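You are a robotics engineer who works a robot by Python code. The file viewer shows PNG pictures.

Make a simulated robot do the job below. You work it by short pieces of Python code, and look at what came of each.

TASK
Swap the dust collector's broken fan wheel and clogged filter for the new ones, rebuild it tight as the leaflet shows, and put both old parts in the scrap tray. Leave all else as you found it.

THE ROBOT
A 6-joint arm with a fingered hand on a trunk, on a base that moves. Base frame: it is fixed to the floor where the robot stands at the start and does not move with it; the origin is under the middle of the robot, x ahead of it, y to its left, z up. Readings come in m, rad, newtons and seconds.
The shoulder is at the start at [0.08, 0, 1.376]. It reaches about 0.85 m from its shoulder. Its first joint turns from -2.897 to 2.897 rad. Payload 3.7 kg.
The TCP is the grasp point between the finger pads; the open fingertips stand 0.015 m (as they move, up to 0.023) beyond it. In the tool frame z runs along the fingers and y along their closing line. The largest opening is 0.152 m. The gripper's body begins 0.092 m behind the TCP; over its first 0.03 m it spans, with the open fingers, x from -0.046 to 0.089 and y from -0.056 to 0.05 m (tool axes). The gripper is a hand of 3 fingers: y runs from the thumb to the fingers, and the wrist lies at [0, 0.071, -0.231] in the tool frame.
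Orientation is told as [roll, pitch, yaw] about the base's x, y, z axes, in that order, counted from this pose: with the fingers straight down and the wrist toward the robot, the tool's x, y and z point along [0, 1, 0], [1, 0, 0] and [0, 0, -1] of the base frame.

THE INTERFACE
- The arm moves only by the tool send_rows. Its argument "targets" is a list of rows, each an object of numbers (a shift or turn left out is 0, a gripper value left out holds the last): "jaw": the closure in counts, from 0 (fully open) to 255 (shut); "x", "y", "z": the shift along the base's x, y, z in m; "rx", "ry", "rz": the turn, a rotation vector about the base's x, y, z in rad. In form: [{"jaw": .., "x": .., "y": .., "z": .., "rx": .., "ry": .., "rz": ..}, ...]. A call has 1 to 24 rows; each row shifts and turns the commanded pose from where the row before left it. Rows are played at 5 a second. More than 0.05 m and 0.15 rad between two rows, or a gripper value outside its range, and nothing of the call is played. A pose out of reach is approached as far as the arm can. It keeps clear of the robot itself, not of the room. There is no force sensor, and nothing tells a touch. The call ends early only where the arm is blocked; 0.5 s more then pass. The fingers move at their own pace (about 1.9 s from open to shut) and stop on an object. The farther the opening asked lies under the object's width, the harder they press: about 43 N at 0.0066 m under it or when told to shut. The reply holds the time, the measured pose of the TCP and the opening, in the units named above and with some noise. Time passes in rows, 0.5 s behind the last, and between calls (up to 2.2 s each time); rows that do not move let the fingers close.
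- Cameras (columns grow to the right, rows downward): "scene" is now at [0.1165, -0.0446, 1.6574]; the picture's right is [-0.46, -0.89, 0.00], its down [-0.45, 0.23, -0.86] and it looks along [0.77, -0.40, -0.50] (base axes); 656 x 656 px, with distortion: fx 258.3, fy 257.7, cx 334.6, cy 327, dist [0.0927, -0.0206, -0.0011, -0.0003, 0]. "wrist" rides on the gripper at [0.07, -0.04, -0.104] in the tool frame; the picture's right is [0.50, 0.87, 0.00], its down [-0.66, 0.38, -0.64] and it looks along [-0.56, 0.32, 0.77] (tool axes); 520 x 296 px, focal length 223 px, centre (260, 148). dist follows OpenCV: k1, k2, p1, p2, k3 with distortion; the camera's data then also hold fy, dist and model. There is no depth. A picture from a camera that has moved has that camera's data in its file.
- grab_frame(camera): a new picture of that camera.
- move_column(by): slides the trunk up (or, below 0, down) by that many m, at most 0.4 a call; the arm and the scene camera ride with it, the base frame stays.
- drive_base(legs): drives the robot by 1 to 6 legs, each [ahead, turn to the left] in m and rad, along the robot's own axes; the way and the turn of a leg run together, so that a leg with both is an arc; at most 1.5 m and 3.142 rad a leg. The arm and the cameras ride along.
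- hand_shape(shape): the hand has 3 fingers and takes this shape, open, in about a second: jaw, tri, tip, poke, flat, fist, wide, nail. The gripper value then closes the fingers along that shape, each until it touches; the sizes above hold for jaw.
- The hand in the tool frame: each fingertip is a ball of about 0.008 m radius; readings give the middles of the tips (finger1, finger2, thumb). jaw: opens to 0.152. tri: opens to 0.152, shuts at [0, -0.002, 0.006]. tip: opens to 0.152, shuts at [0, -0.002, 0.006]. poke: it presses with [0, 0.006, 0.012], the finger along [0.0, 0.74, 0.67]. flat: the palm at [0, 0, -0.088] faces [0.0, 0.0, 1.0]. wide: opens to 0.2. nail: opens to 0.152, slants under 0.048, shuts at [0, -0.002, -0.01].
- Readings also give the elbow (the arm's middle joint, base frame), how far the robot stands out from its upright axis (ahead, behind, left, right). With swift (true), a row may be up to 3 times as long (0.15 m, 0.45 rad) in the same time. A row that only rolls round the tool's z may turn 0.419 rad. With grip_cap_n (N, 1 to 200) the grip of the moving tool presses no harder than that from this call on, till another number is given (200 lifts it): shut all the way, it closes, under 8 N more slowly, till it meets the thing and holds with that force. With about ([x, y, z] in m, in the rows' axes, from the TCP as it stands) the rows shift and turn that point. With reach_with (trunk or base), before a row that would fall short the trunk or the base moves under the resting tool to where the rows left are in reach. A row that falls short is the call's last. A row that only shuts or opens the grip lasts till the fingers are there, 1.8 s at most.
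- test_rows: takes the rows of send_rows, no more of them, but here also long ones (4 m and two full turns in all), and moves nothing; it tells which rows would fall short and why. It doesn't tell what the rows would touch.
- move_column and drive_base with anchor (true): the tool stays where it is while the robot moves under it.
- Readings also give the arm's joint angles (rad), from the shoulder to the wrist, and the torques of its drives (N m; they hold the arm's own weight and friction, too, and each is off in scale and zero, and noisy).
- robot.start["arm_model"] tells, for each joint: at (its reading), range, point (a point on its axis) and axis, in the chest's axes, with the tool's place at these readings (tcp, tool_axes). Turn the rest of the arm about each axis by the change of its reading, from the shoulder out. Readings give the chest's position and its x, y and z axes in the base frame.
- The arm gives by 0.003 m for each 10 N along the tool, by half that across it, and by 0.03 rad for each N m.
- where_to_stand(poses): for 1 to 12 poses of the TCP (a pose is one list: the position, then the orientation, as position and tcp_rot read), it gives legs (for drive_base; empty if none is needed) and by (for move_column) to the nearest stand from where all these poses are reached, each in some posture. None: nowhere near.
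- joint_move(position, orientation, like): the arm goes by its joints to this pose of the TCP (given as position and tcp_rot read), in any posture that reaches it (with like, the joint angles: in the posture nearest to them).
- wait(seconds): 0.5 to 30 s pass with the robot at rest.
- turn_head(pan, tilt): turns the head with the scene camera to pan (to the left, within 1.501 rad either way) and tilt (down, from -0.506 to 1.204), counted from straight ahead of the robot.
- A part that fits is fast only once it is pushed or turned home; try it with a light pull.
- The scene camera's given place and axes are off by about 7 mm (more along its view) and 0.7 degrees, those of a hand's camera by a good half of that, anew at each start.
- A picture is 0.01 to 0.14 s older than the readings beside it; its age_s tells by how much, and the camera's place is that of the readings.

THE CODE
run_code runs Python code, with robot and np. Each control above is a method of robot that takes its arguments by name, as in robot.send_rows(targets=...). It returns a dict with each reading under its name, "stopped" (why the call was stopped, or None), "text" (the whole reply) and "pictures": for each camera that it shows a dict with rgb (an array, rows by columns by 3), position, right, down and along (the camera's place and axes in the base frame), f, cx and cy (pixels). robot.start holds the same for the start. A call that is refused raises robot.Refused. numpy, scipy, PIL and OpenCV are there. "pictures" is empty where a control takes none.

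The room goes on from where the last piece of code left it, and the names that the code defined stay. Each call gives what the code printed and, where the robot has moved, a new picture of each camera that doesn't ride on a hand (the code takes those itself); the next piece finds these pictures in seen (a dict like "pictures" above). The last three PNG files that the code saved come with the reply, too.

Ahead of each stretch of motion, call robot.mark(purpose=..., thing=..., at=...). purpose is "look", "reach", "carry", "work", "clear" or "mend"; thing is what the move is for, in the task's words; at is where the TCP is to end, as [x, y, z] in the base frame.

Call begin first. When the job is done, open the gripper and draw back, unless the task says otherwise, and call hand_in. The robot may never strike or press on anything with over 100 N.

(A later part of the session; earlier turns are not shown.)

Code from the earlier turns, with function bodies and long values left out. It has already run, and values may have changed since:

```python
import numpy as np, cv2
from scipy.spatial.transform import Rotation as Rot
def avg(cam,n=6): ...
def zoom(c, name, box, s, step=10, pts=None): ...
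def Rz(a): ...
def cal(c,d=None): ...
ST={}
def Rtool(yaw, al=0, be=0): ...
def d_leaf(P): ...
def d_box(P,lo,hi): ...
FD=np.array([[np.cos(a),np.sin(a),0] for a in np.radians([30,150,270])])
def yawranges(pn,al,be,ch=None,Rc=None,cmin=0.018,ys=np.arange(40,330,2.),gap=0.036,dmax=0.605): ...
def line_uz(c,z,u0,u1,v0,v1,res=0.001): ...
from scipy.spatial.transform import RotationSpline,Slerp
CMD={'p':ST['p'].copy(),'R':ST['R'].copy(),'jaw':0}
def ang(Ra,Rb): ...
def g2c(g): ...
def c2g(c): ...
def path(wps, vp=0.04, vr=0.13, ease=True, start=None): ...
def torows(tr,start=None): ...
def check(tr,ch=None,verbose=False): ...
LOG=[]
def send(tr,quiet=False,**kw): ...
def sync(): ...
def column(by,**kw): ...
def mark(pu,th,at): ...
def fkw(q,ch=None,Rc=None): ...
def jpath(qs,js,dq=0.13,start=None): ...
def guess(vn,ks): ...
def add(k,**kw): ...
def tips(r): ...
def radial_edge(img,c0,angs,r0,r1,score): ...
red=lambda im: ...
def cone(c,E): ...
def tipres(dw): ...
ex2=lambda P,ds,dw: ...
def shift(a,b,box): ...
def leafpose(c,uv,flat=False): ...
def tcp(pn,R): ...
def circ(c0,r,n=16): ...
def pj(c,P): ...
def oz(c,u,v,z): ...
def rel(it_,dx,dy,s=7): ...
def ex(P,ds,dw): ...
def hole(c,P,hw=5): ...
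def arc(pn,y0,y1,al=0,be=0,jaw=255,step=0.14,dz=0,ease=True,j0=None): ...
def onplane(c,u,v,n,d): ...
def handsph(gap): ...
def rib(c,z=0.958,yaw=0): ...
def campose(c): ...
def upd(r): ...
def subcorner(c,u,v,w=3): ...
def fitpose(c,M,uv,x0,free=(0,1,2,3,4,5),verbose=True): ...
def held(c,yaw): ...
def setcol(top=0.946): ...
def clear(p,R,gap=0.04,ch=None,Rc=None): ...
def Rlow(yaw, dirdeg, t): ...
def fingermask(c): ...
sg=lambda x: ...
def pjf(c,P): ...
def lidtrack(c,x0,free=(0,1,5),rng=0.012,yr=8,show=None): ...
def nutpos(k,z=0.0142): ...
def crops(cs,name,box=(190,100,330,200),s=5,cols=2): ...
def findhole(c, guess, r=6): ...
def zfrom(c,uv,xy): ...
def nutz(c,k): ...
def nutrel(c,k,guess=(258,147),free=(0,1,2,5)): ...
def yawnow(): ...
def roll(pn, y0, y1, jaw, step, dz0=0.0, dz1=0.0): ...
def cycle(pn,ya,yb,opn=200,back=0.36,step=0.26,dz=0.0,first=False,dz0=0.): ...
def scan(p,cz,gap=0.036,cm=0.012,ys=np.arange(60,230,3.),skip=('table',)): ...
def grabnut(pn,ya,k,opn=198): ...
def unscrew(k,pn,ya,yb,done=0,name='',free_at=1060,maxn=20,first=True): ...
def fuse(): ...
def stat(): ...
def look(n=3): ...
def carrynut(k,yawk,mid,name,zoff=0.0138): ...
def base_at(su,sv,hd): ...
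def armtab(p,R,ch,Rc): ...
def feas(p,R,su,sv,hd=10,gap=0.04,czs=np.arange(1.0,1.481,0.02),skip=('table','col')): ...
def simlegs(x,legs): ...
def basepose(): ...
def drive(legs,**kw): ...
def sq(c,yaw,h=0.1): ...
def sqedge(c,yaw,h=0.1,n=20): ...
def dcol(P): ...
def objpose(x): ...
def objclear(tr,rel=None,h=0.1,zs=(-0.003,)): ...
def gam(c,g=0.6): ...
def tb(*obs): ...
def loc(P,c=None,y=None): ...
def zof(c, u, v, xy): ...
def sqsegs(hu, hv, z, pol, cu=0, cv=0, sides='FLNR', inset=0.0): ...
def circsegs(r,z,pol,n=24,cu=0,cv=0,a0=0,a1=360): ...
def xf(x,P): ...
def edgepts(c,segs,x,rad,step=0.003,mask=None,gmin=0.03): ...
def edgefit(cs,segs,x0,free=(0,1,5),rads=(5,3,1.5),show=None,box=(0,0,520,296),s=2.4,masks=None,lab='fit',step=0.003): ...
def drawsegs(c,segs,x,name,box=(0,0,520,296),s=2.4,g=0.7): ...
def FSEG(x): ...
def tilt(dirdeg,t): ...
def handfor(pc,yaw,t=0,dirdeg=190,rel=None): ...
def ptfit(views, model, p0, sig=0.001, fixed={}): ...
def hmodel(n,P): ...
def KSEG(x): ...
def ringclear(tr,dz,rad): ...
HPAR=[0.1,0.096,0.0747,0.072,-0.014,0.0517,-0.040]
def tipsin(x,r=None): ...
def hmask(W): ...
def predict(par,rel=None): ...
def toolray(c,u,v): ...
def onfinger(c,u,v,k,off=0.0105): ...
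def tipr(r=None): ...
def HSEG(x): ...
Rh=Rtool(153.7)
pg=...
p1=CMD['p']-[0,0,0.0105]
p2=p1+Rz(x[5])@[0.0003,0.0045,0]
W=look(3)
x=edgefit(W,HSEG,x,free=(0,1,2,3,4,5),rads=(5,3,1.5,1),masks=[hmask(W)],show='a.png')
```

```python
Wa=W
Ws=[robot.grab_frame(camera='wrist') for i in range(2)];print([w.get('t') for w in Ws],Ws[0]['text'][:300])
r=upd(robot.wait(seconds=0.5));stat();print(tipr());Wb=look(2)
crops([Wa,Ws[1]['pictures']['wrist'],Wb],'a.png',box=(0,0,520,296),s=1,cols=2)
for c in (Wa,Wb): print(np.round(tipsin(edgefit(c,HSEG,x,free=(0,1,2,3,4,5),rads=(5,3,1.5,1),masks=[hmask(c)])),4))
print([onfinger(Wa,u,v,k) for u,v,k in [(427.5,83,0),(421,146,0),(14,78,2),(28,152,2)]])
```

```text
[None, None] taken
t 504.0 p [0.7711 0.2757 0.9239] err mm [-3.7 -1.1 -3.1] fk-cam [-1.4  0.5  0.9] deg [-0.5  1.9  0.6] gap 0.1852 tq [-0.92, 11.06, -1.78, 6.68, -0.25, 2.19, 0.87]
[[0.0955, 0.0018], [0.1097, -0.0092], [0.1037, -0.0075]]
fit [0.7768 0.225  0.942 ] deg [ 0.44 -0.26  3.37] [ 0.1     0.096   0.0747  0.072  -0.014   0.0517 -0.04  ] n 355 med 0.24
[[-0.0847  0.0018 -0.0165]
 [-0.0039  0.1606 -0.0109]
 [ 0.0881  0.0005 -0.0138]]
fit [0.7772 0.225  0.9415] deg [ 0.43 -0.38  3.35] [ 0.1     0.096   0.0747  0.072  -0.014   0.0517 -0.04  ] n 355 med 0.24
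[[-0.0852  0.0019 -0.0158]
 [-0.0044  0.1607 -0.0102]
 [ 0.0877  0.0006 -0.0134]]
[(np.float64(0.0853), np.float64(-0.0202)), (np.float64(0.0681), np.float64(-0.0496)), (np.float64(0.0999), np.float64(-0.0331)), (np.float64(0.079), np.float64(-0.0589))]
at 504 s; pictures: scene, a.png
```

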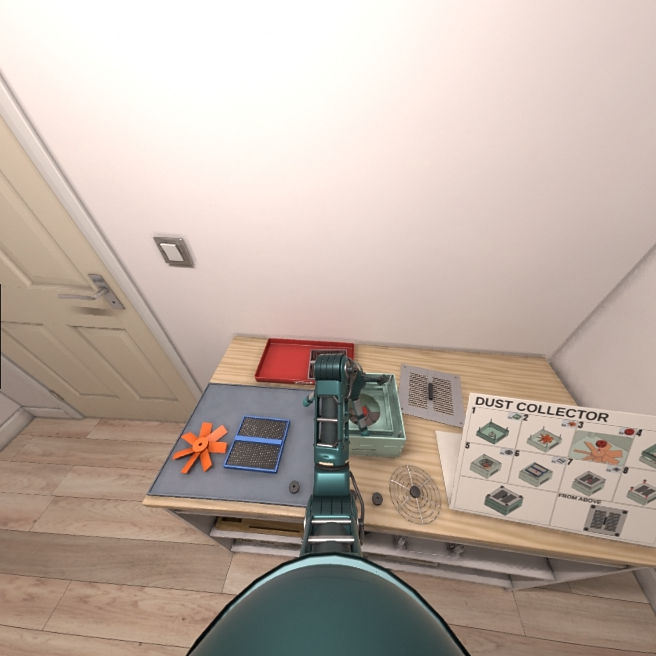

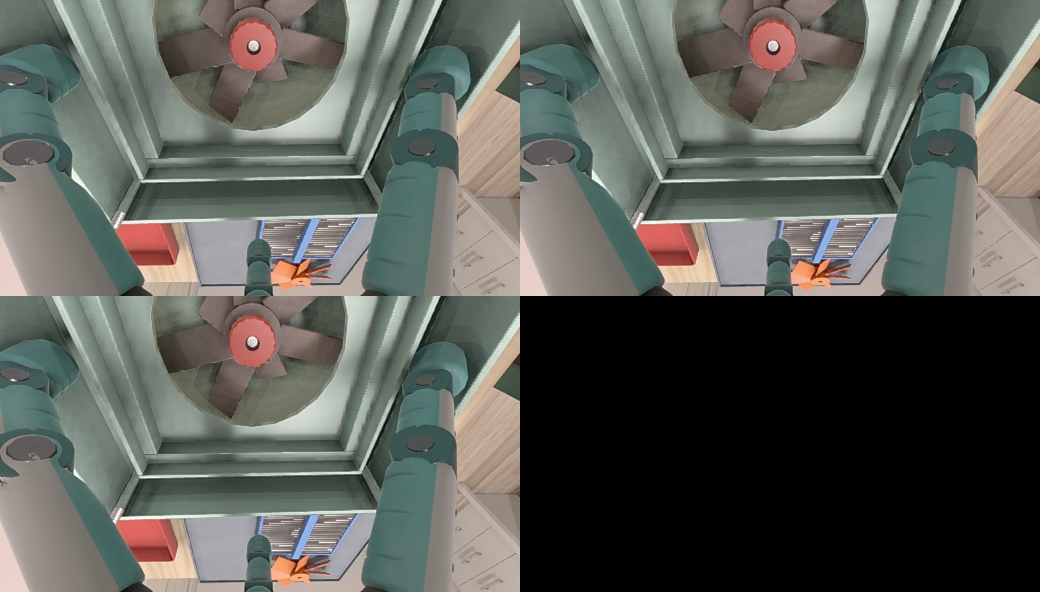

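```python
mark('carry','upper housing',[0.91,0.04,0.86])
x=edgefit(Wb,HSEG,x,free=(0,1,2,3,4,5),rads=(3,1.5,1),masks=[hmask(Wb)])
REL=(ST['R'].T@(x[:3]-ST['pm']),ST['R'].T@Rot.from_rotvec(x[3:6]).as_matrix())
def hfit(W,x0,show='a.png',free=(0,1,2,3,4,5),dz=(0,-0.004,-0.008,-0.012),da=(0,-0.05,0.05,-0.1,0.1)):
    m=hmask(W);best=None
    for z in dz:
        for a in da:
            y=np.array(x0,float);y[2]+=z;y[3]+=a;e=edgepts(W,HSEG(y),y,3,0.006,m,gmin=0.15)
            if best is None or len(e)>best[0]: best=(len(e),y)
    return edgefit(W,HSEG,best[1],free=free,rads=(6,3,1.5,1),masks=[m],show=show)
r=send(path([(CMD['p']+[0,0,0.016],Rh,0)],vp=0.005));print(tipr());W=look(3)
x=hfit(W,predict(HPAR));print(np.round(tipsin(x),4));print(np.round(xf(x,sq([0,0],0)),4))
```

```text
fit [0.7772 0.225  0.9415] deg [ 0.43 -0.39  3.32] [ 0.1     0.096   0.0747  0.072  -0.014   0.0517 -0.04  ] n 356 med 0.22
t 506.1 p [0.771  0.2779 0.9377] err mm [-3.8  1.1 -5.2] fk-cam [-0.8 -0.9 -0.2] deg [0.4 1.  0.2] gap 0.1859 tq [-0.29, 14.97, -1.67, 7.98, -1.05, 2.27, 0.09]
[[0.0924, 0.0041], [0.1097, -0.0092], [0.1062, -0.01]]
fit [0.7764 0.2292 0.951 ] deg [-2.37 -1.9   2.92] [ 0.1     0.096   0.0747  0.072  -0.014   0.0517 -0.04  ] n 279 med 0.23
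[[-0.0824  0.0015 -0.0137]
 [-0.0043  0.1584  0.0036]
 [ 0.0899 -0.0025 -0.0083]]
[[0.8812 0.1346 0.9584]
 [0.8712 0.3341 0.95  ]
 [0.6716 0.3238 0.9436]
 [0.6816 0.1243 0.952 ]]
at 506 s; pictures: scene, a.png
```

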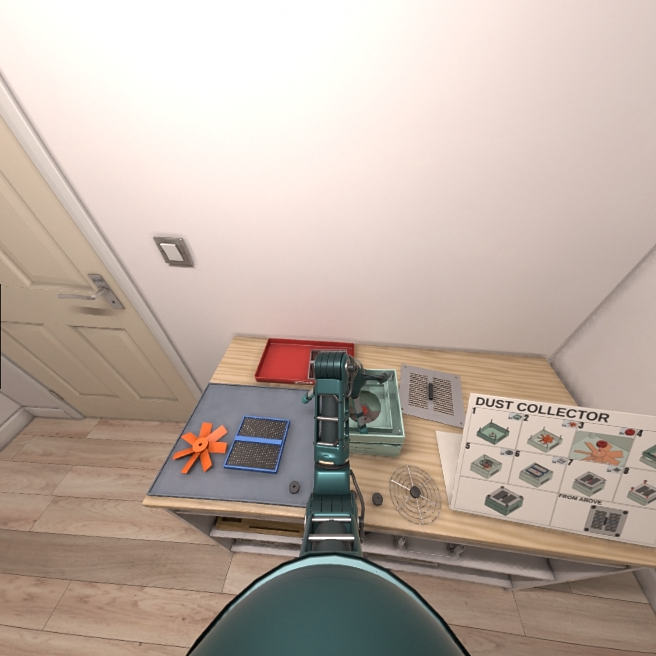

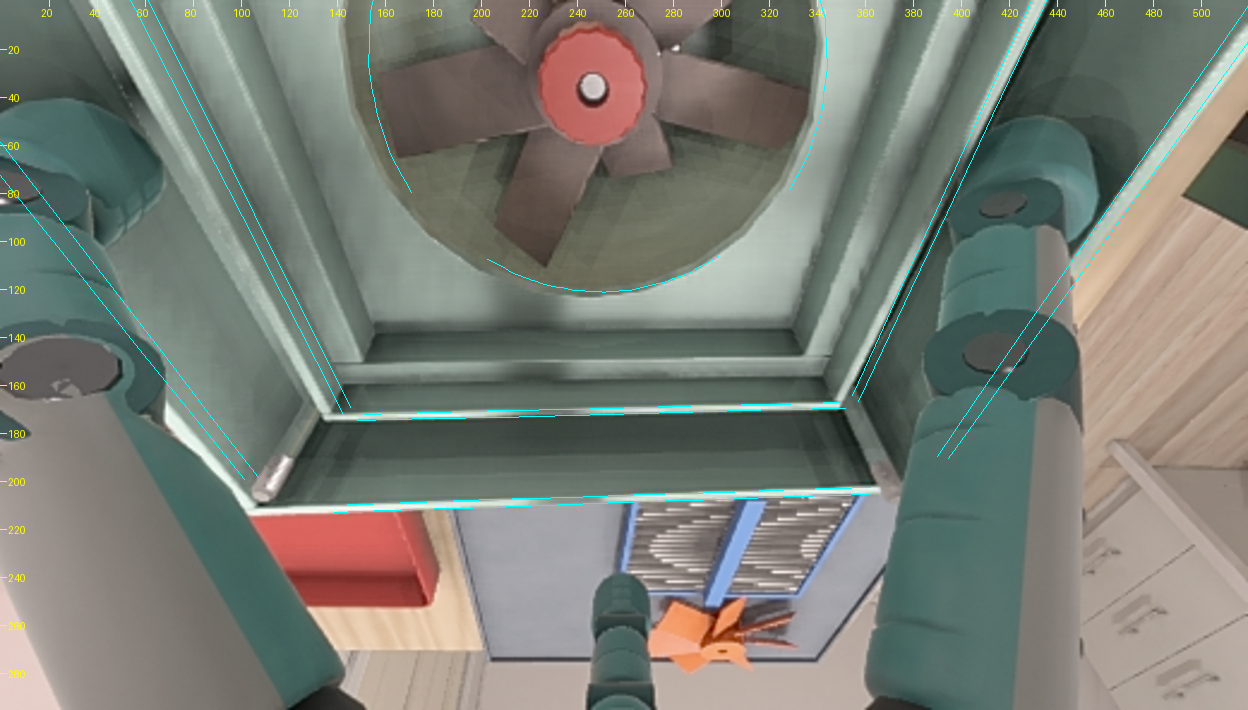

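```python
def hfit(W,x0,show='a.png',free=(0,1,2,3,4,5),n=120,sd=(0.004,0.004,0.005,0.05,0.035,0.015),seg=None,m=None,top=5):
    seg=seg or HSEG;m=hmask(W) if m is None else m;rs=np.random.RandomState(1);C=[];sd=np.array(sd)*[i in free for i in range(6)]
    import io,contextlib
    for i in range(n):
        y=np.array(x0,float);y[:6]+=rs.randn(6)*sd*(i>0);C.append((len(edgepts(W,seg(y),y,3,0.012,m,gmin=0.2)),i,y))
    C.sort(key=lambda t:-t[0]);B=[]
    for _,i,y in C[:top]:
        with contextlib.redirect_stdout(io.StringIO()):
            try: y=edgefit(W,seg,y,free=free,rads=(7,4,2),masks=[m],step=0.008)
            except Exception: continue
        B.append((len(edgepts(W,seg(y),y,1.25,0.004,m,gmin=0.15)),i,y))
    B.sort(key=lambda t:-t[0])
    return edgefit(W,seg,B[0][2],free=free,rads=(1.5,1),masks=[m],show=show)
x=hfit(W,predict(HPAR));print(np.round(tipsin(x),4));print(np.round(xf(x,sq([0,0],0)),4));print('hub',oz(W,246.5,36,0.889))
```

```text
fit [0.7787 0.2287 0.9545] deg [-4.11 -2.9   1.59] [ 0.1     0.096   0.0747  0.072  -0.014   0.0517 -0.04  ] n 381 med 0.24
[[-0.0851  0.0009 -0.0157]
 [-0.0102  0.1589  0.0053]
 [ 0.0873  0.0006 -0.0131]]
[[0.8811 0.132  0.9667]
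 [0.8759 0.3314 0.9522]
 [0.6763 0.3255 0.9423]
 [0.6814 0.1261 0.9567]]
hub [0.78089653 0.2261366  0.889     ]
at 506 s; pictures: a.png
```

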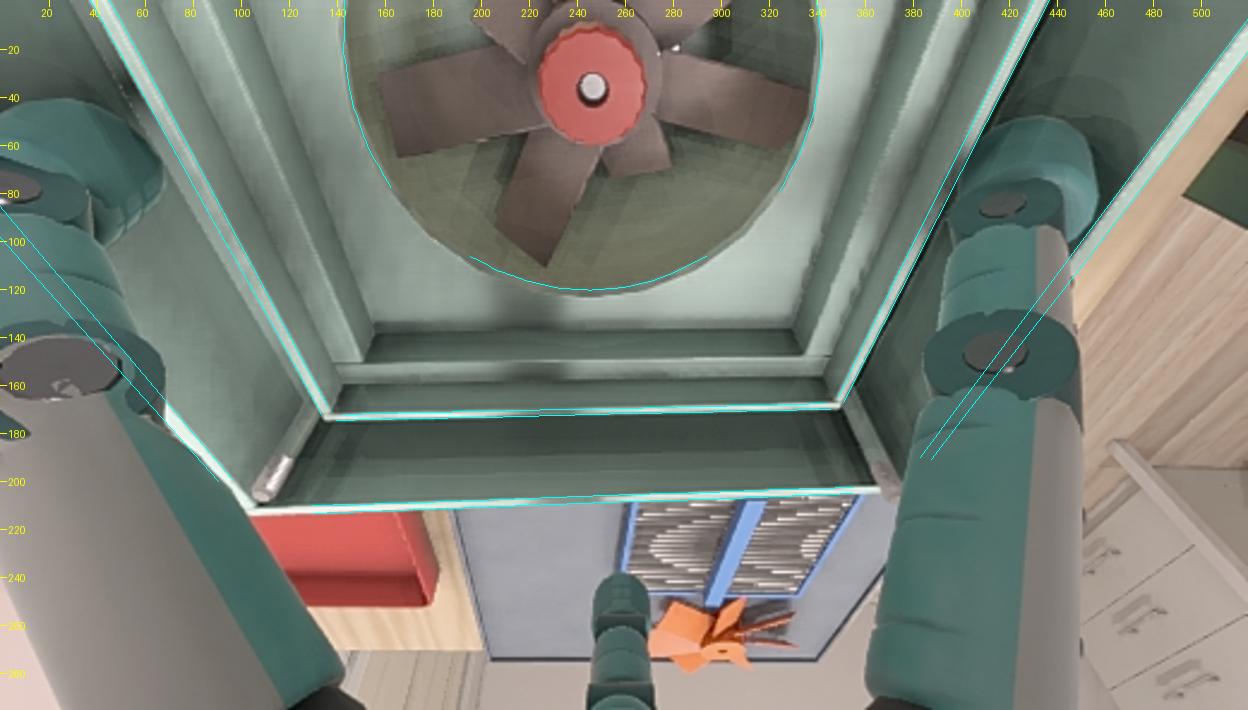

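```python
zoom(gam(W),'a.png',(90,150,400,230),4.5,10)
S=avg('scene',10);zoom(gam(S,.8),'b.png',(315,360,420,470),10,10)
print('studs',oz(W,109.5,206.5,0.955),oz(W,370,204.5,0.955))
print('holes',np.round(xf(x,sq([0,0],0,0.087)+[0,0,-0.042]),4))
```

```text
studs [0.86552826 0.31771754 0.955     ] [0.69399595 0.30831204 0.955     ]
holes [[0.8699 0.1416 0.9232]
 [0.8654 0.3151 0.9107]
 [0.6917 0.3099 0.902 ]
 [0.6962 0.1364 0.9146]]
at 508 s; pictures: a.png, b.png
```

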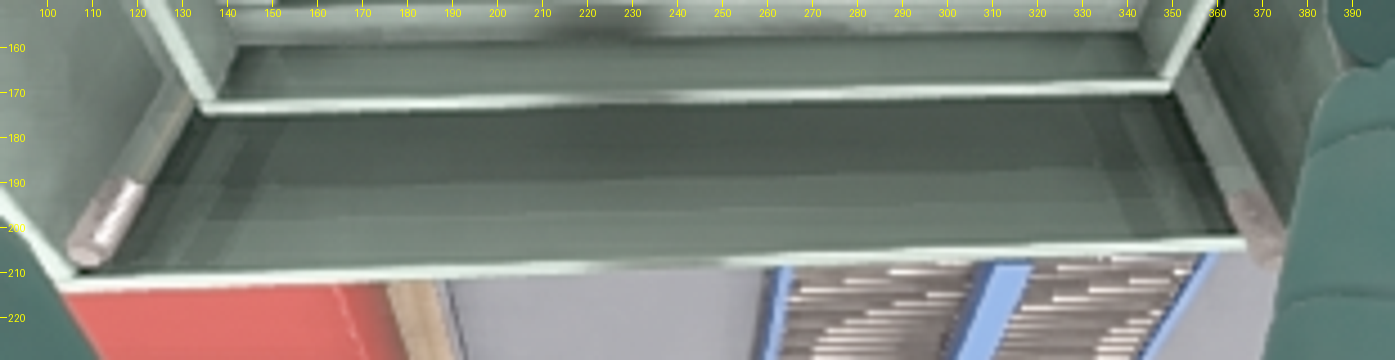

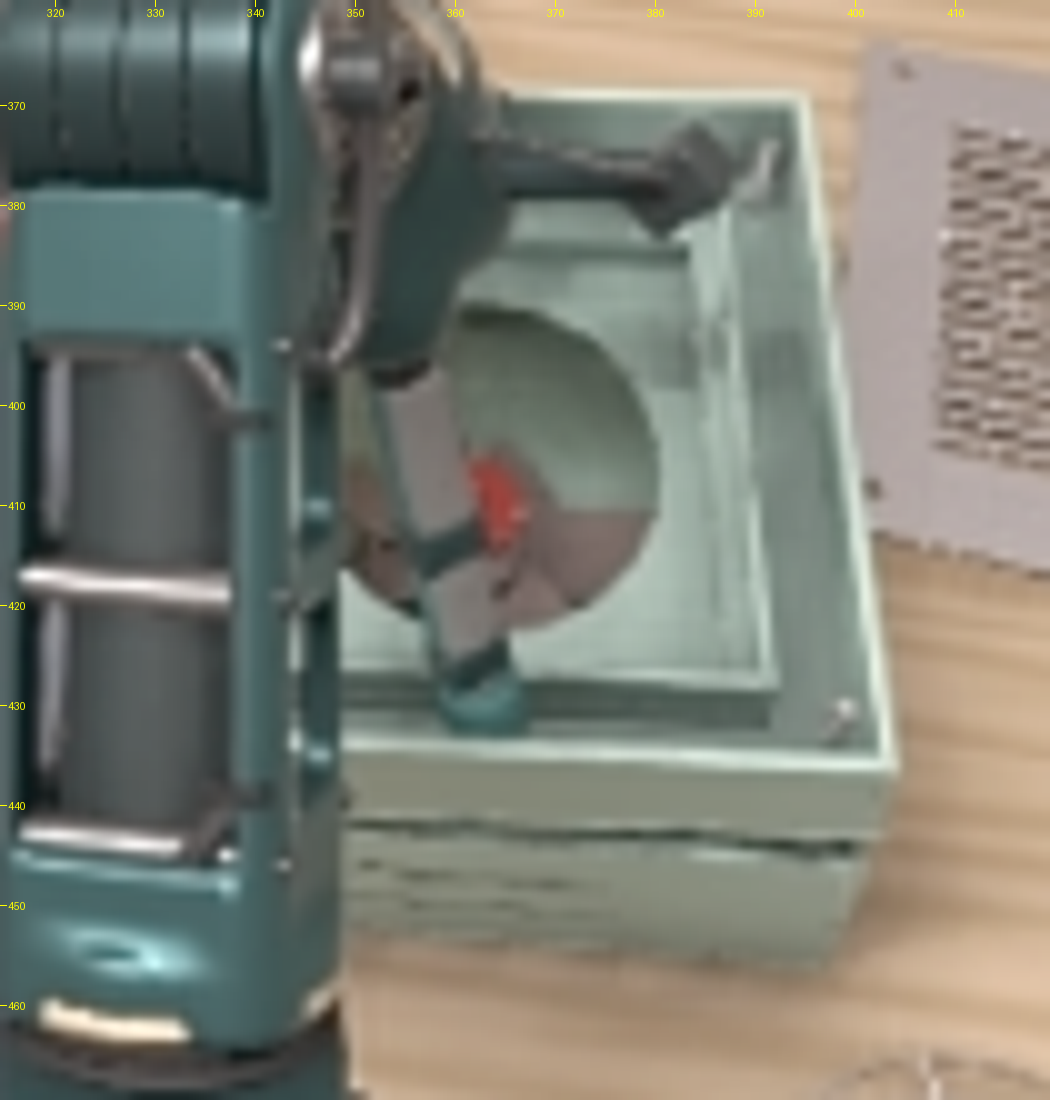

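```python
def turnabout(p,R,c,rv):
    D=Rot.from_rotvec(rv).as_matrix();return np.array(c)+D@(p-c),D@R
c0=xf(x,[0,0,-0.042])[0]
p1,R1=turnabout(CMD['p'],CMD['R'],c0,[0,np.radians(3.4),0]);p1=p1+[-0.003,0.001,0]
tr=path([(p1+[0,0,0.004],R1,0),(p1+[0,0,0.018],R1,0)],vp=0.004,vr=0.03);bad=check(tr)
REL=(ST['R'].T@(x[:3]-ST['pm']),ST['R'].T@Rot.from_rotvec(x[3:6]).as_matrix())
r=send(tr);print(tipr());W=look(3)
x=hfit(W,predict(HPAR));print(np.round(tipsin(x),4));print(np.round(xf(x,sq([0,0],0,0.087)+[0,0,-0.042]),4))
S=avg('scene',10);zoom(gam(S,.8),'b.png',(315,360,420,470),10,10)
```

```text
rows 7 bad [] d 0.412..0.418 maxdq 0.03 {'armleaf': (0.267, 0), 'handleaf': (0.172, 0), 'wall': (0.242, 0), 'table': (0.093, 0), 'col': (-0.009, 0), 'armcol': (0.083, 1), 'tN': (0.08, 0), 'tF': (0.231, 0), 'tR': (0.079, 0), 'tL': (0.263, 0)}
t 512.2 p [0.7728 0.2779 0.9582] err mm [-0.9  0.1 -3. ] fk-cam [1.5 0.  1.4] deg [ 0.4  0.2 -0. ] gap 0.188 tq [-0.56, 12.91, -1.82, 7.43, -1.0, 1.2, -0.05]
[[0.0924, 0.0041], [0.1097, -0.0092], [0.1062, -0.01]]
fit [0.7814 0.229  0.9745] deg [-4.78 -0.36  1.46] [ 0.1     0.096   0.0747  0.072  -0.014   0.0517 -0.04  ] n 371 med 0.25
[[-0.0855  0.0006 -0.0156]
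 [-0.0108  0.1585  0.0074]
 [ 0.0869  0.0006 -0.013 ]]
[[0.8709 0.1411 0.9404]
 [0.8665 0.3145 0.9259]
 [0.6926 0.31   0.9249]
 [0.697  0.1366 0.9395]]
at 515 s; pictures: scene, a.png, b.png
```

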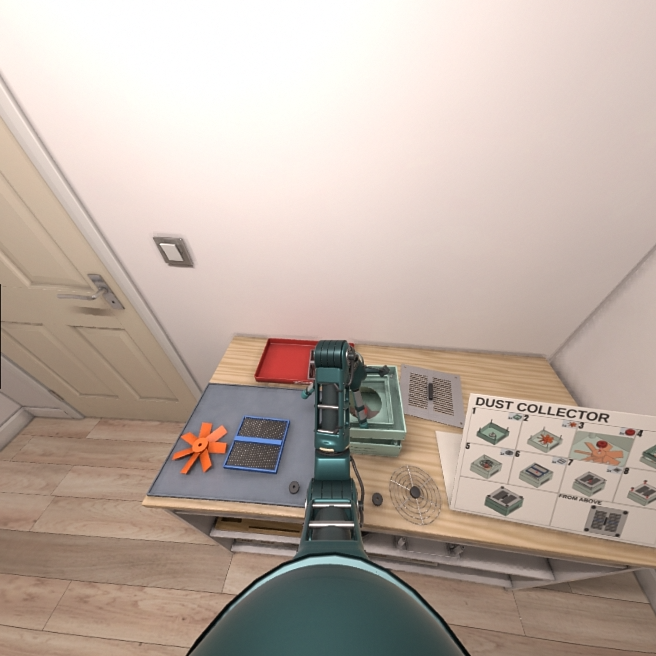

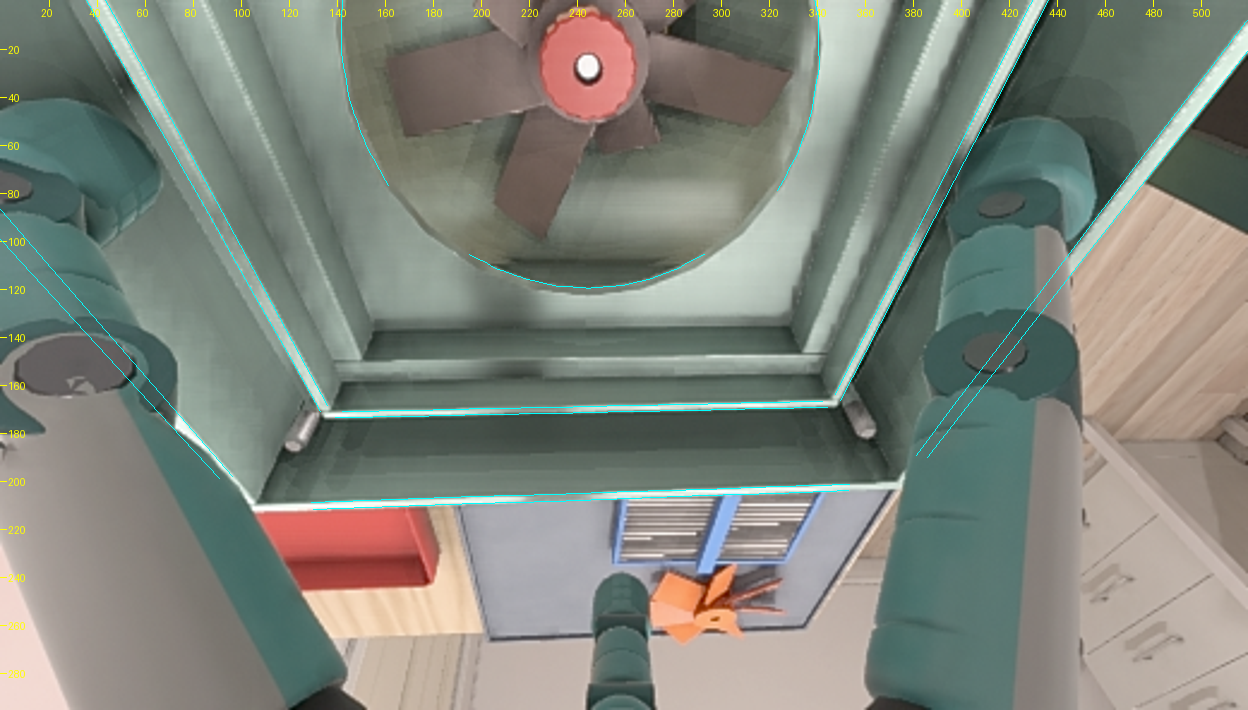

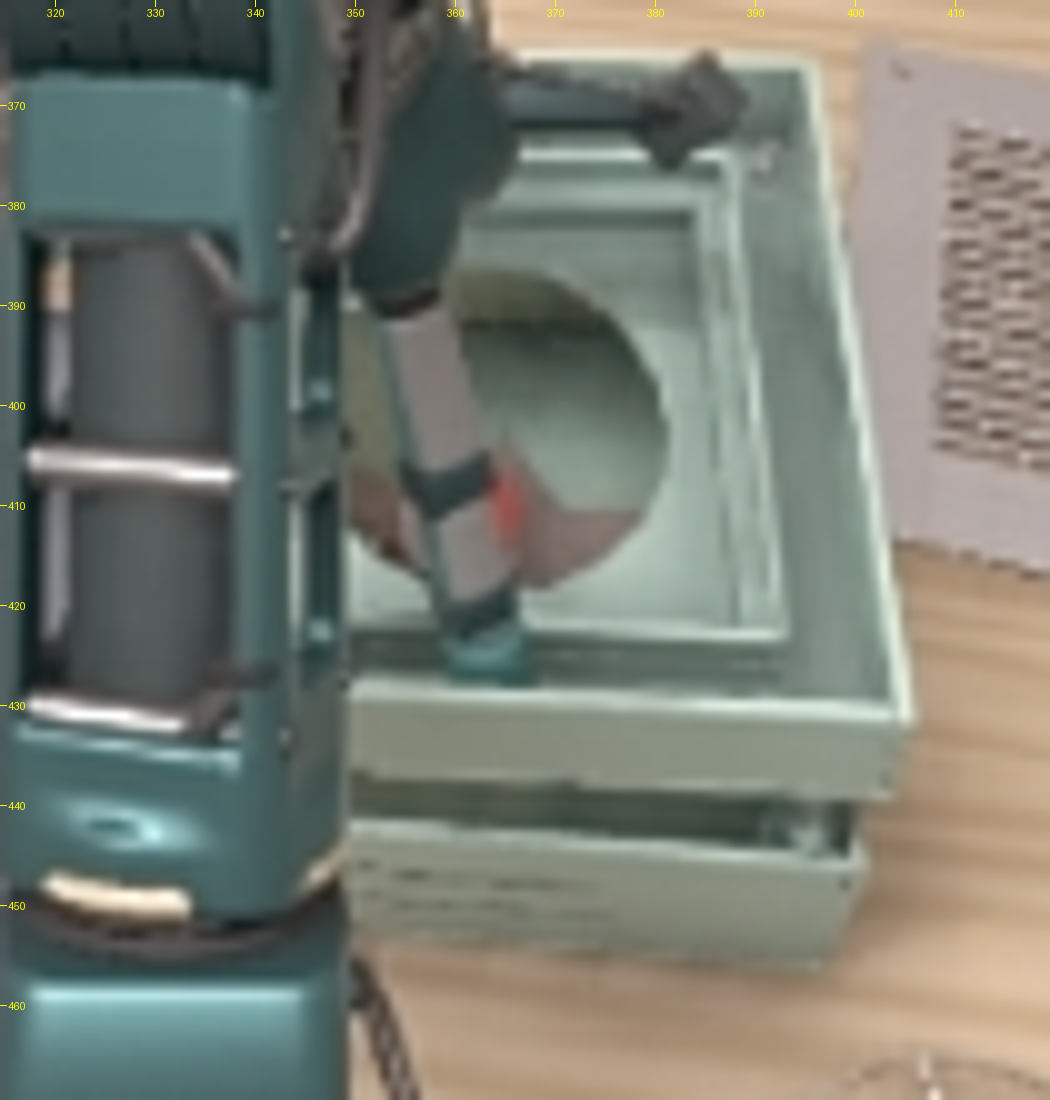

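```python
c0=xf(x,[0,0,-0.042])[0]
p1,R1=turnabout(CMD['p'],CMD['R'],c0,np.radians([4.9,0.4,0]));p1=p1+[-0.0005,0.001,0]
tr=path([(p1+[0,0,0.01],R1,0),(p1+[0,0,0.048],R1,0)],vp=[0.004,0.007],vr=0.03);bad=check(tr)
REL=(ST['R'].T@(x[:3]-ST['pm']),ST['R'].T@Rot.from_rotvec(x[3:6]).as_matrix())
if not bad:
    r=send(tr);print(tipr());W=look(3)
    x=hfit(W,predict(HPAR));print(np.round(tipsin(x),4));print(np.round(xf(x,sq([0,0],0,0.087)+[0,0,-0.042]),4));WH5=W
    S=avg('scene',10);zoom(gam(S,.8),'b.png',(315,350,430,470),9,10)
```

```text
rows 11 bad [] d 0.397..0.411 maxdq 0.03 {'armleaf': (0.252, 4), 'handleaf': (0.164, 4), 'wall': (0.242, 0), 'table': (0.108, 0), 'col': (-0.009, 0), 'armcol': (0.08, 10), 'tN': (0.093, 0), 'tF': (0.238, 0), 'tR': (0.093, 0), 'tL': (0.269, 0)}
t 519.2 p [0.7736 0.2746 1.01  ] err mm [ 0.2 -1.5 -3.6] fk-cam [ 0.  -0.1 -0.5] deg [ 0.3  0.4 -0. ] gap 0.188 tq [-1.55, 13.38, -1.67, 5.95, -0.3, 0.79, -0.02]
[[0.0907, 0.005], [0.1097, -0.0092], [0.1074, -0.0109]]
fit [0.7829 0.2247 1.0218] deg [0.56 0.01 1.2 ] [ 0.1     0.096   0.0747  0.072  -0.014   0.0517 -0.04  ] n 362 med 0.24
[[-0.0851  0.0016 -0.0158]
 [-0.012   0.1584  0.0063]
 [ 0.0877  0.0006 -0.0123]]
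[[0.8717 0.1399 0.9789]
 [0.868  0.3139 0.9806]
 [0.6941 0.3102 0.9806]
 [0.6977 0.1363 0.9789]]
at 521 s; pictures: scene, a.png, b.png
```

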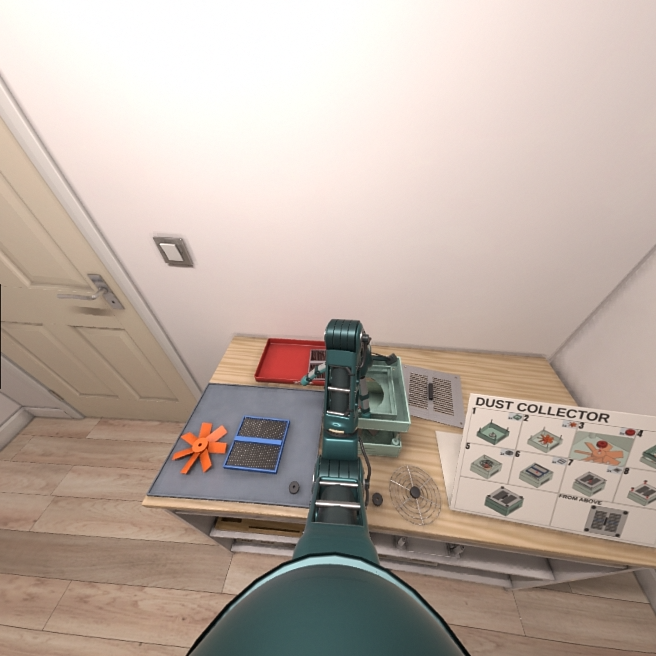

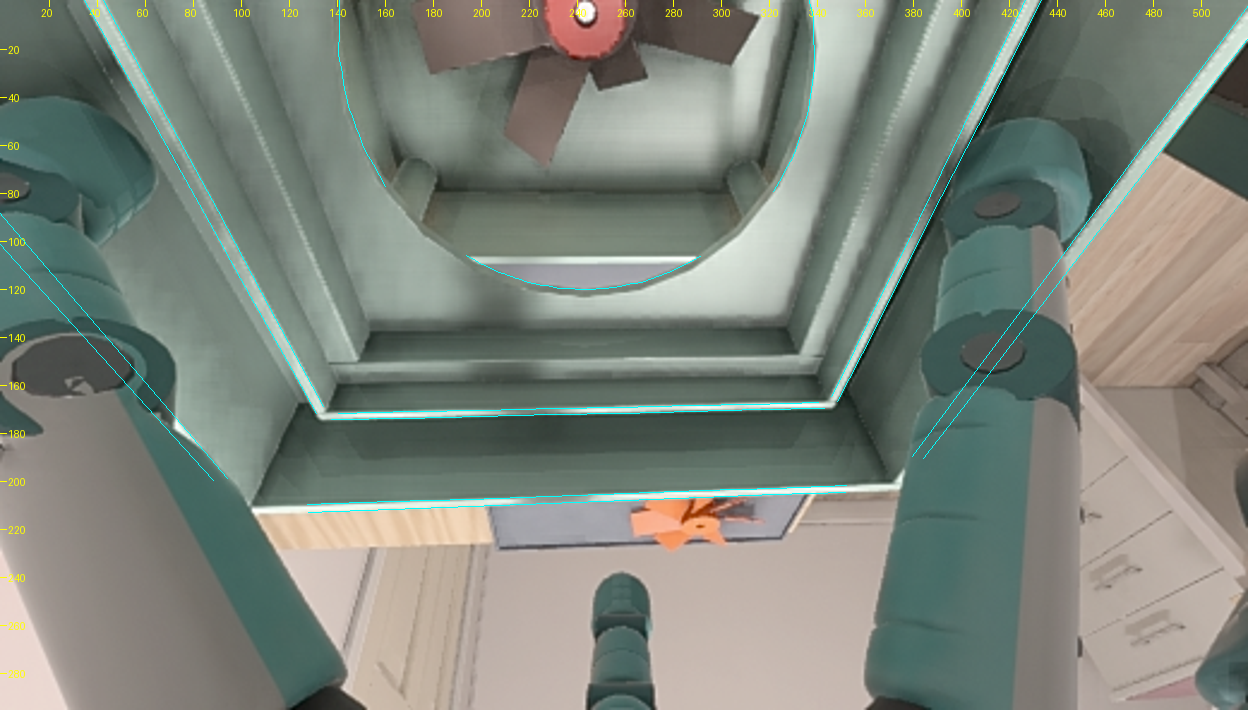

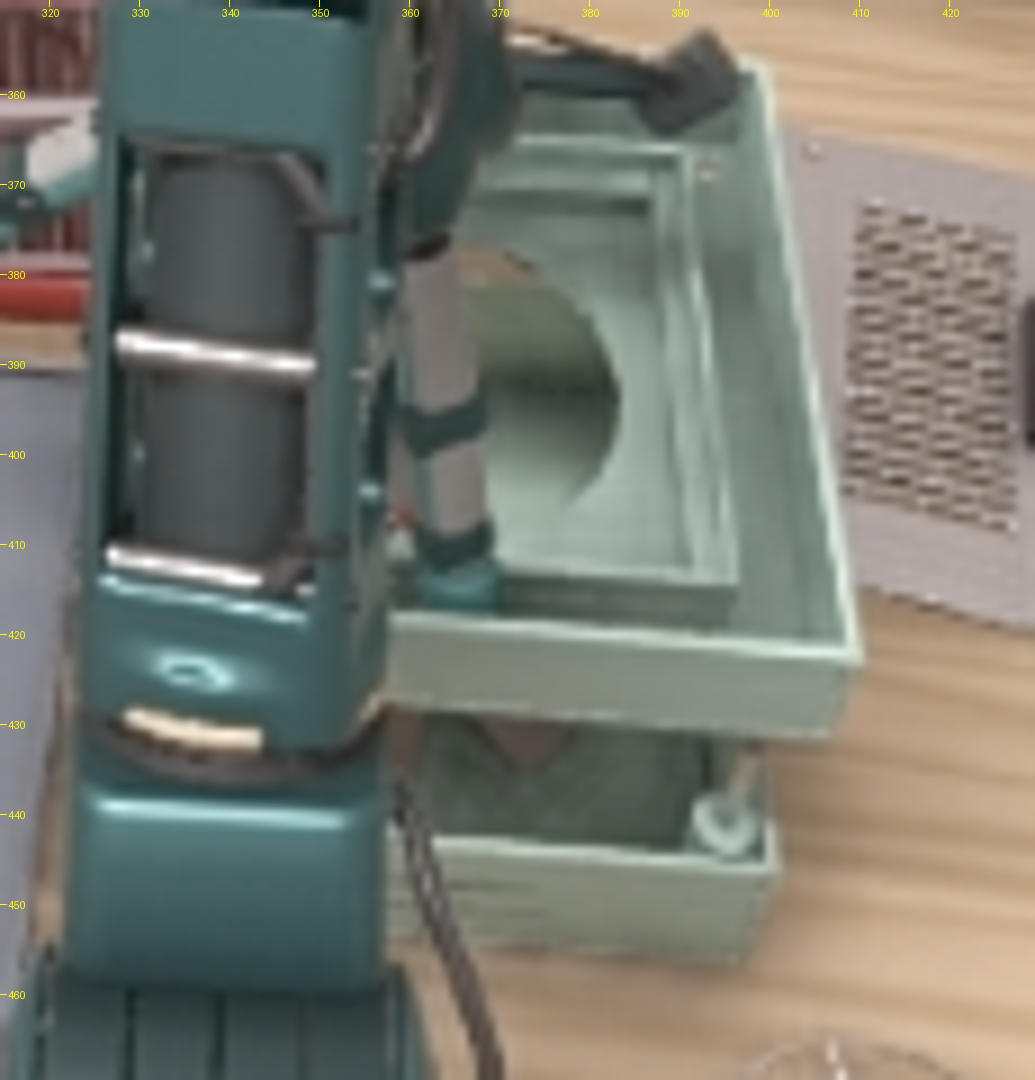

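```python
REL=(ST['R'].T@(x[:3]-ST['pm']),ST['R'].T@Rot.from_rotvec(x[3:6]).as_matrix())
CC=np.array([0.7815,0.2255]);CY=np.radians(1.5);setcol(0.955)
def handsph(gap):
    r=gap/2+0.008;S=[];X=[.008,.021,.03,.061,.084,.093,.1088]
    zt=np.interp(r,X,[.006,.006,.006,.009,.006,0,-.0095]);rd=np.interp(r,X,[.0266,.0396,.0464,.067,.081,.0897,.0987]);zd=np.interp(r,X,[-.0097,-.0102,-.0106,-.0132,-.0188,-.0242,-.0312]);rm=np.interp(r,X,[.0423,.0527,.0577,.065,.07,.0746,.0796]);zm=np.interp(r,X,[-.0406,-.0424,-.0437,-.0476,-.0506,-.0545,-.0595])
    for d in FD:
        S+=[np.r_[d*r+[0,0,zt],0.0085],np.r_[d*(r+rd)/2+[0,0,(zt+zd)/2],0.0095],np.r_[d*rd+[0,0,zd],0.011],np.r_[d*(rd+rm)/2+[0,0,(zd+zm)/2],0.011],np.r_[d*rm+[0,0,zm],0.013],np.r_[d*(rm+0.035)/2+[0,0,(zm-0.095)/2],0.014]]
    S+=[[0,0,-0.125,0.052],[0.073,-0.042,-0.112,0.024],[0.05,-0.028,-0.125,0.02],[0,0.005,-0.153,0.045],[0,0.038,-0.192,0.04],[0,0.0707,-0.2306,0.045]]
    return np.array(S,float)
GMAX=[0.2]
def c2g(c): return GMAX[0]*(1-c/255)
HPK=np.array([0.902,-0.007,0.881])
wp=[(*handfor([0.81,0.205,1.028],0),0),(*handfor([0.885,0.11,1.03],-5),0),(*handfor([0.903,-0.005,1.015],-9.6),0),(*handfor(HPK+[0,0,0.07],-9.6),0),(*handfor(HPK+[0,0,0.012],-9.6),0)]
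tr=path(wp,vp=[0.02,0.03,0.03,0.02,0.015]);bad=check(tr);objclear(tr,zs=(-0.045,0))
if not bad:
    r=send(tr);print(tipr());W=look(3)
    x=hfit(W,predict(HPAR));print(np.round(tipsin(x),4));print(np.round(xf(x,sq([0,0],0)+[0,0,-0.045]),4))
    SL=avg('scene',12);zoom(gam(SL,.8),'b.png',(315,330,495,470),6,10)
```

```text
rows 18 bad [] d 0.404..0.601 maxdq 0.13 {'armleaf': (0.068, 17), 'handleaf': (0.035, 17), 'wall': (0.102, 9), 'table': (0.035, 17), 'col': (0.02, 16), 'armcol': (0.079, 2), 'tN': (0.11, 17), 'tF': (0.189, 17), 'tR': (0.106, 17), 'tL': (0.289, 0)}
obj {'leaf': (0.024, 17), 'col': (0.018, 11), 'wall': (0.082, 9), 'tN': (0.123, 0), 'tF': (0.16, 5), 'tR': (0.123, 0), 'tL': (0.296, 0)}
t 527.7 p [0.9023 0.0427 0.878 ] err mm [ 0.1 -1.  -2.7] fk-cam [-1.3 -0.4 -0. ] deg [ 0.2  0.4 -0.3] gap 0.188 tq [-1.53, 19.54, -1.43, 7.3, -0.45, 0.84, 0.0]
[[0.0907, 0.005], [0.1097, -0.0092], [0.1085, -0.0108]]
fit [ 0.9024 -0.0086  0.8899] deg [ 1.13  0.35 -9.92] [ 0.1     0.096   0.0747  0.072  -0.014   0.0517 -0.04  ] n 395 med 0.23
[[-0.0857  0.0018 -0.0156]
 [-0.0127  0.159   0.0039]
 [ 0.0881  0.0006 -0.0123]]
[[ 0.9835 -0.1234  0.8422]
 [ 1.018   0.0735  0.846 ]
 [ 0.821   0.108   0.8476]
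 [ 0.7865 -0.089   0.8438]]
at 530 s; pictures: scene, a.png, b.png
```

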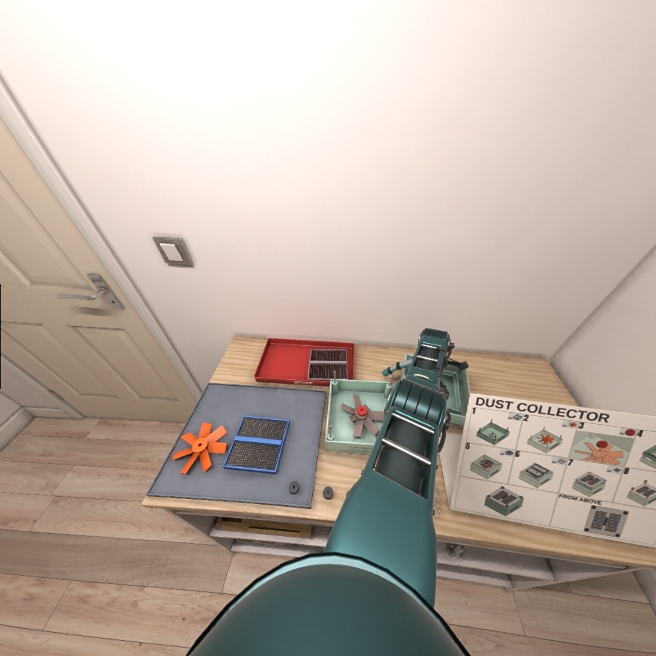

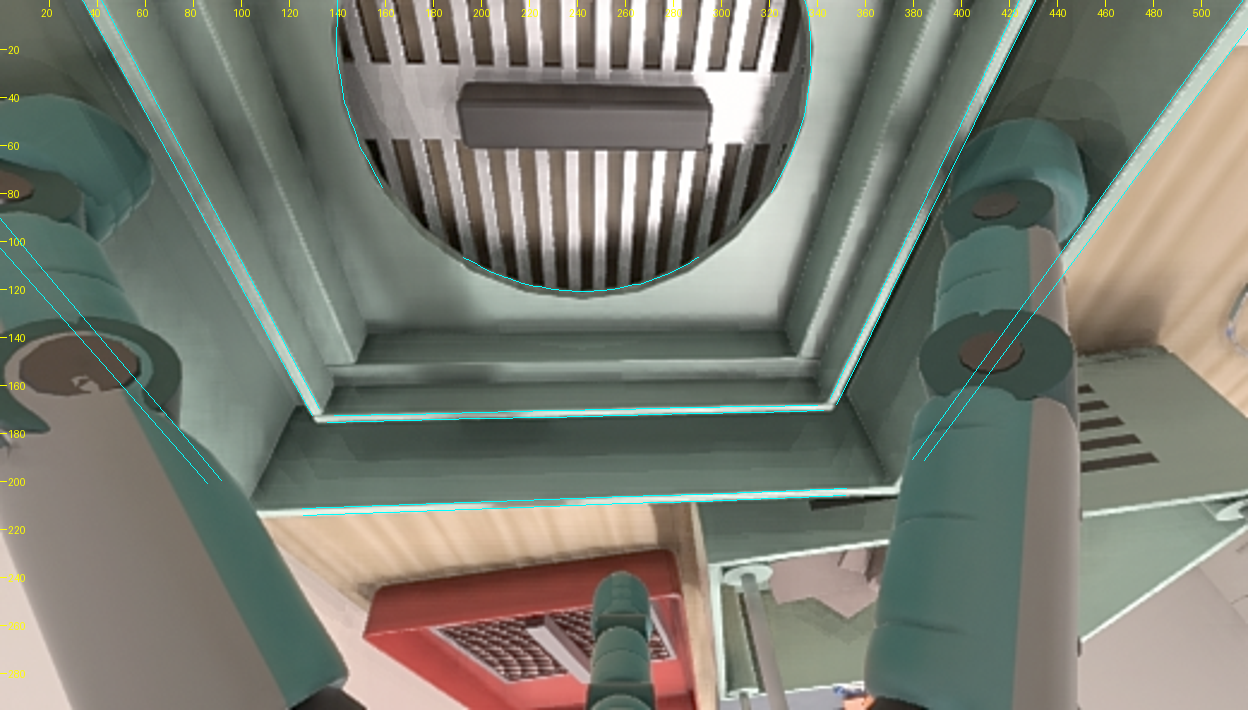

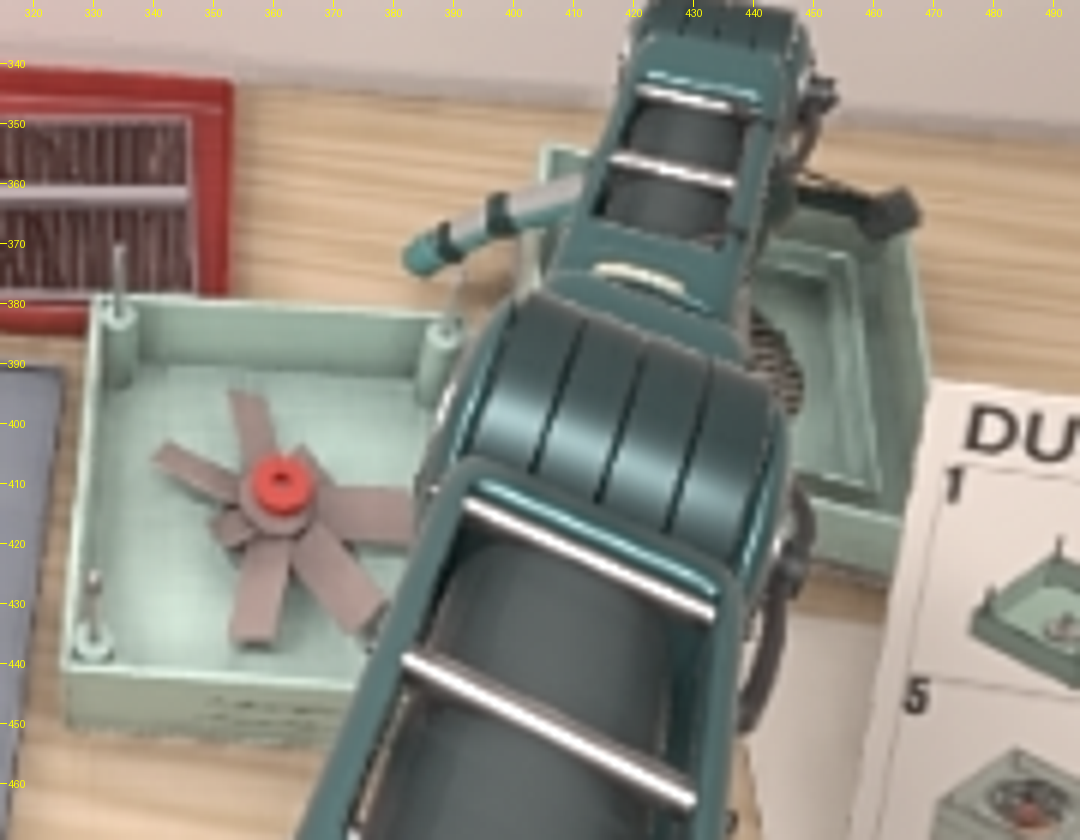

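```python
c0=xf(x,[0,0,-0.045])[0]
p1,R1=turnabout(CMD['p'],CMD['R'],c0,-Rz(x[5])@np.radians([0.9,0.4,0]));p1=p1+[0,0,0.8355-c0[2]]
tr=path([(p1,R1,0)],vp=0.004,vr=0.02);bad=check(tr)
q,d,o=clear(p1,R1,0.19);print(d)
if d<0.6085:
    r=send(tr);W=look(3);x=hfit(W,np.r_[x[:2],0.8805,0,0,x[5:]],n=20);print(np.round(tipsin(x),4));print(np.round(xf(x,sq([0,0],0)+[0,0,-0.045]),4))
    print('hand in housing frame',(ST['pm']-x[:3])@Rz(x[5]),np.degrees(Rot.from_matrix(Rz(-x[5])@ST['R']@Rtool(150).T).as_rotvec()))
```

```text
rows 4 bad [] d 0.602..0.603 maxdq 0.02 {'armleaf': (0.068, 0), 'handleaf': (0.033, 2), 'wall': (0.103, 0), 'table': (0.026, 3), 'col': (0.019, 3), 'armcol': (0.105, 3), 'tN': (0.105, 3), 'tF': (0.186, 3), 'tR': (0.102, 2), 'tL': (0.434, 2)}
0.6028497158089718
t 533.3 p [0.9016 0.0436 0.8666] err mm [-0.4 -0.7 -3.8] fk-cam [ 0.6 -0.1  0.4] deg [ 0.4  0.5 -0.3] gap 0.1868 tq [-1.19, 18.83, -1.75, 7.92, -0.39, 0.72, -0.02]
fit [ 0.9019 -0.0075  0.8791] deg [ 0.33  0.17 -9.92] [ 0.1     0.096   0.0747  0.072  -0.014   0.0517 -0.04  ] n 388 med 0.22
[[-0.0858  0.0017 -0.0156]
 [-0.0128  0.1589  0.004 ]
 [ 0.0871  0.0005 -0.0133]]
[[ 0.9831 -0.1229  0.8333]
 [ 1.0175  0.0741  0.8343]
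 [ 0.8205  0.1085  0.835 ]
 [ 0.7861 -0.0885  0.8339]]
hand in housing frame [-0.0090682   0.05026006 -0.01248828] [4.20354416 4.17034977 2.59816824]
at 533 s; pictures: scene, a.png
```

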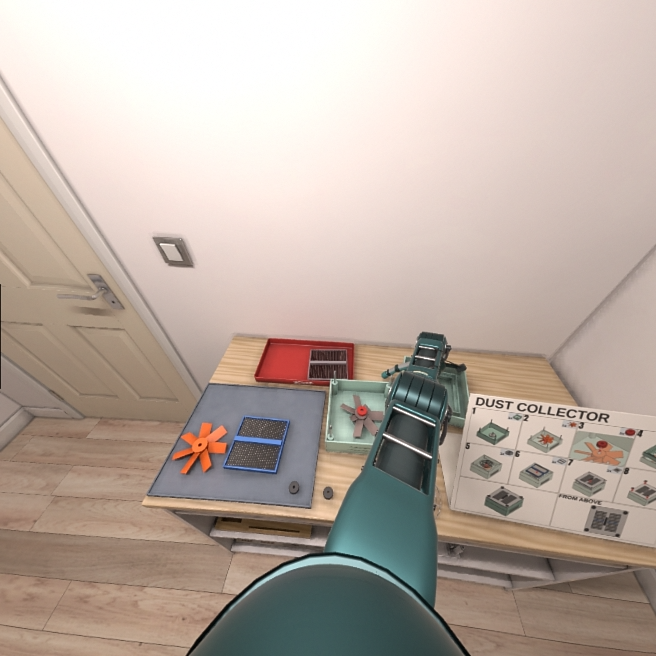

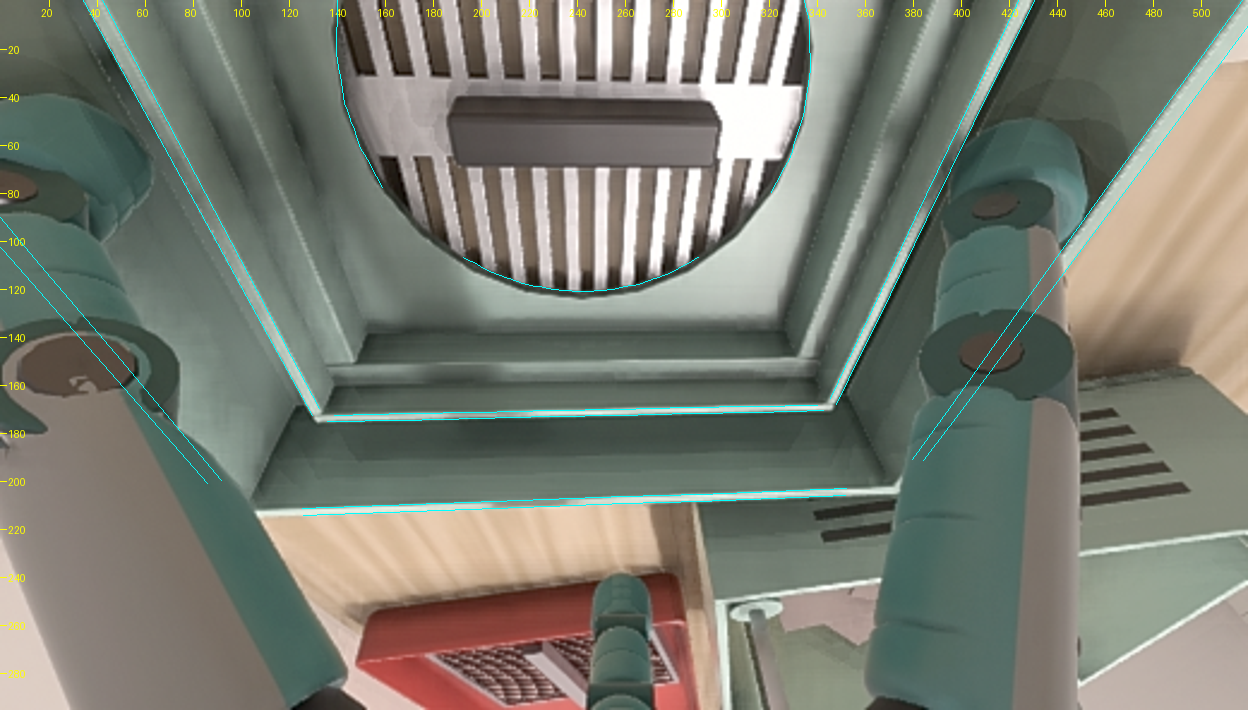

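```python
mark('clear','upper housing',CMD['p']+[0,0,0.05])
err=ST['pm']-CMD['p']
p2=x[:3]+Rz(x[5])@[0,0.05,-0.017]-err*[1,1,0.6];R2=Rtool(150+np.degrees(x[5]))
Rm=Slerp([0,1],Rot.from_matrix([CMD['R'],R2]))(0.55).as_matrix()
r=send([(CMD['p']*0.45+p2*0.55,Rm,24),(p2,R2,24),(p2,R2,24)]);W=look(3)
x=hfit(W,np.r_[x[:2],0.879,0,0,x[5:]],n=40);print(np.round(tipsin(x),4),tipr());XHP=x.copy();HOUS_CMD=(CMD['p'].copy(),CMD['R'].copy(),ST['pm'].copy(),ST['ch'][2])
```

```text
t 534.5 p [0.9094 0.0421 0.8624] err mm [-1.6 -0.4 -2. ] fk-cam [0.5 0.7 1.4] deg [ 0.1  0.6 -0. ] gap 0.1688 tq [-1.27, 17.1, -1.74, 6.07, -0.54, 0.6, -0.03]
fit [ 0.9022 -0.0088  0.8778] deg [  0.36   0.07 -10.35] [ 0.1     0.096   0.0747  0.072  -0.014   0.0517 -0.04  ] n 378 med 0.24
[[-0.0814  0.0041 -0.0145]
 [-0.0032  0.1335 -0.0202]
 [ 0.082   0.0041 -0.0137]] [[0.0923, -0.0002], [0.0822, 0.004], [0.0964, -0.0024]]
at 534 s; pictures: scene, a.png
```

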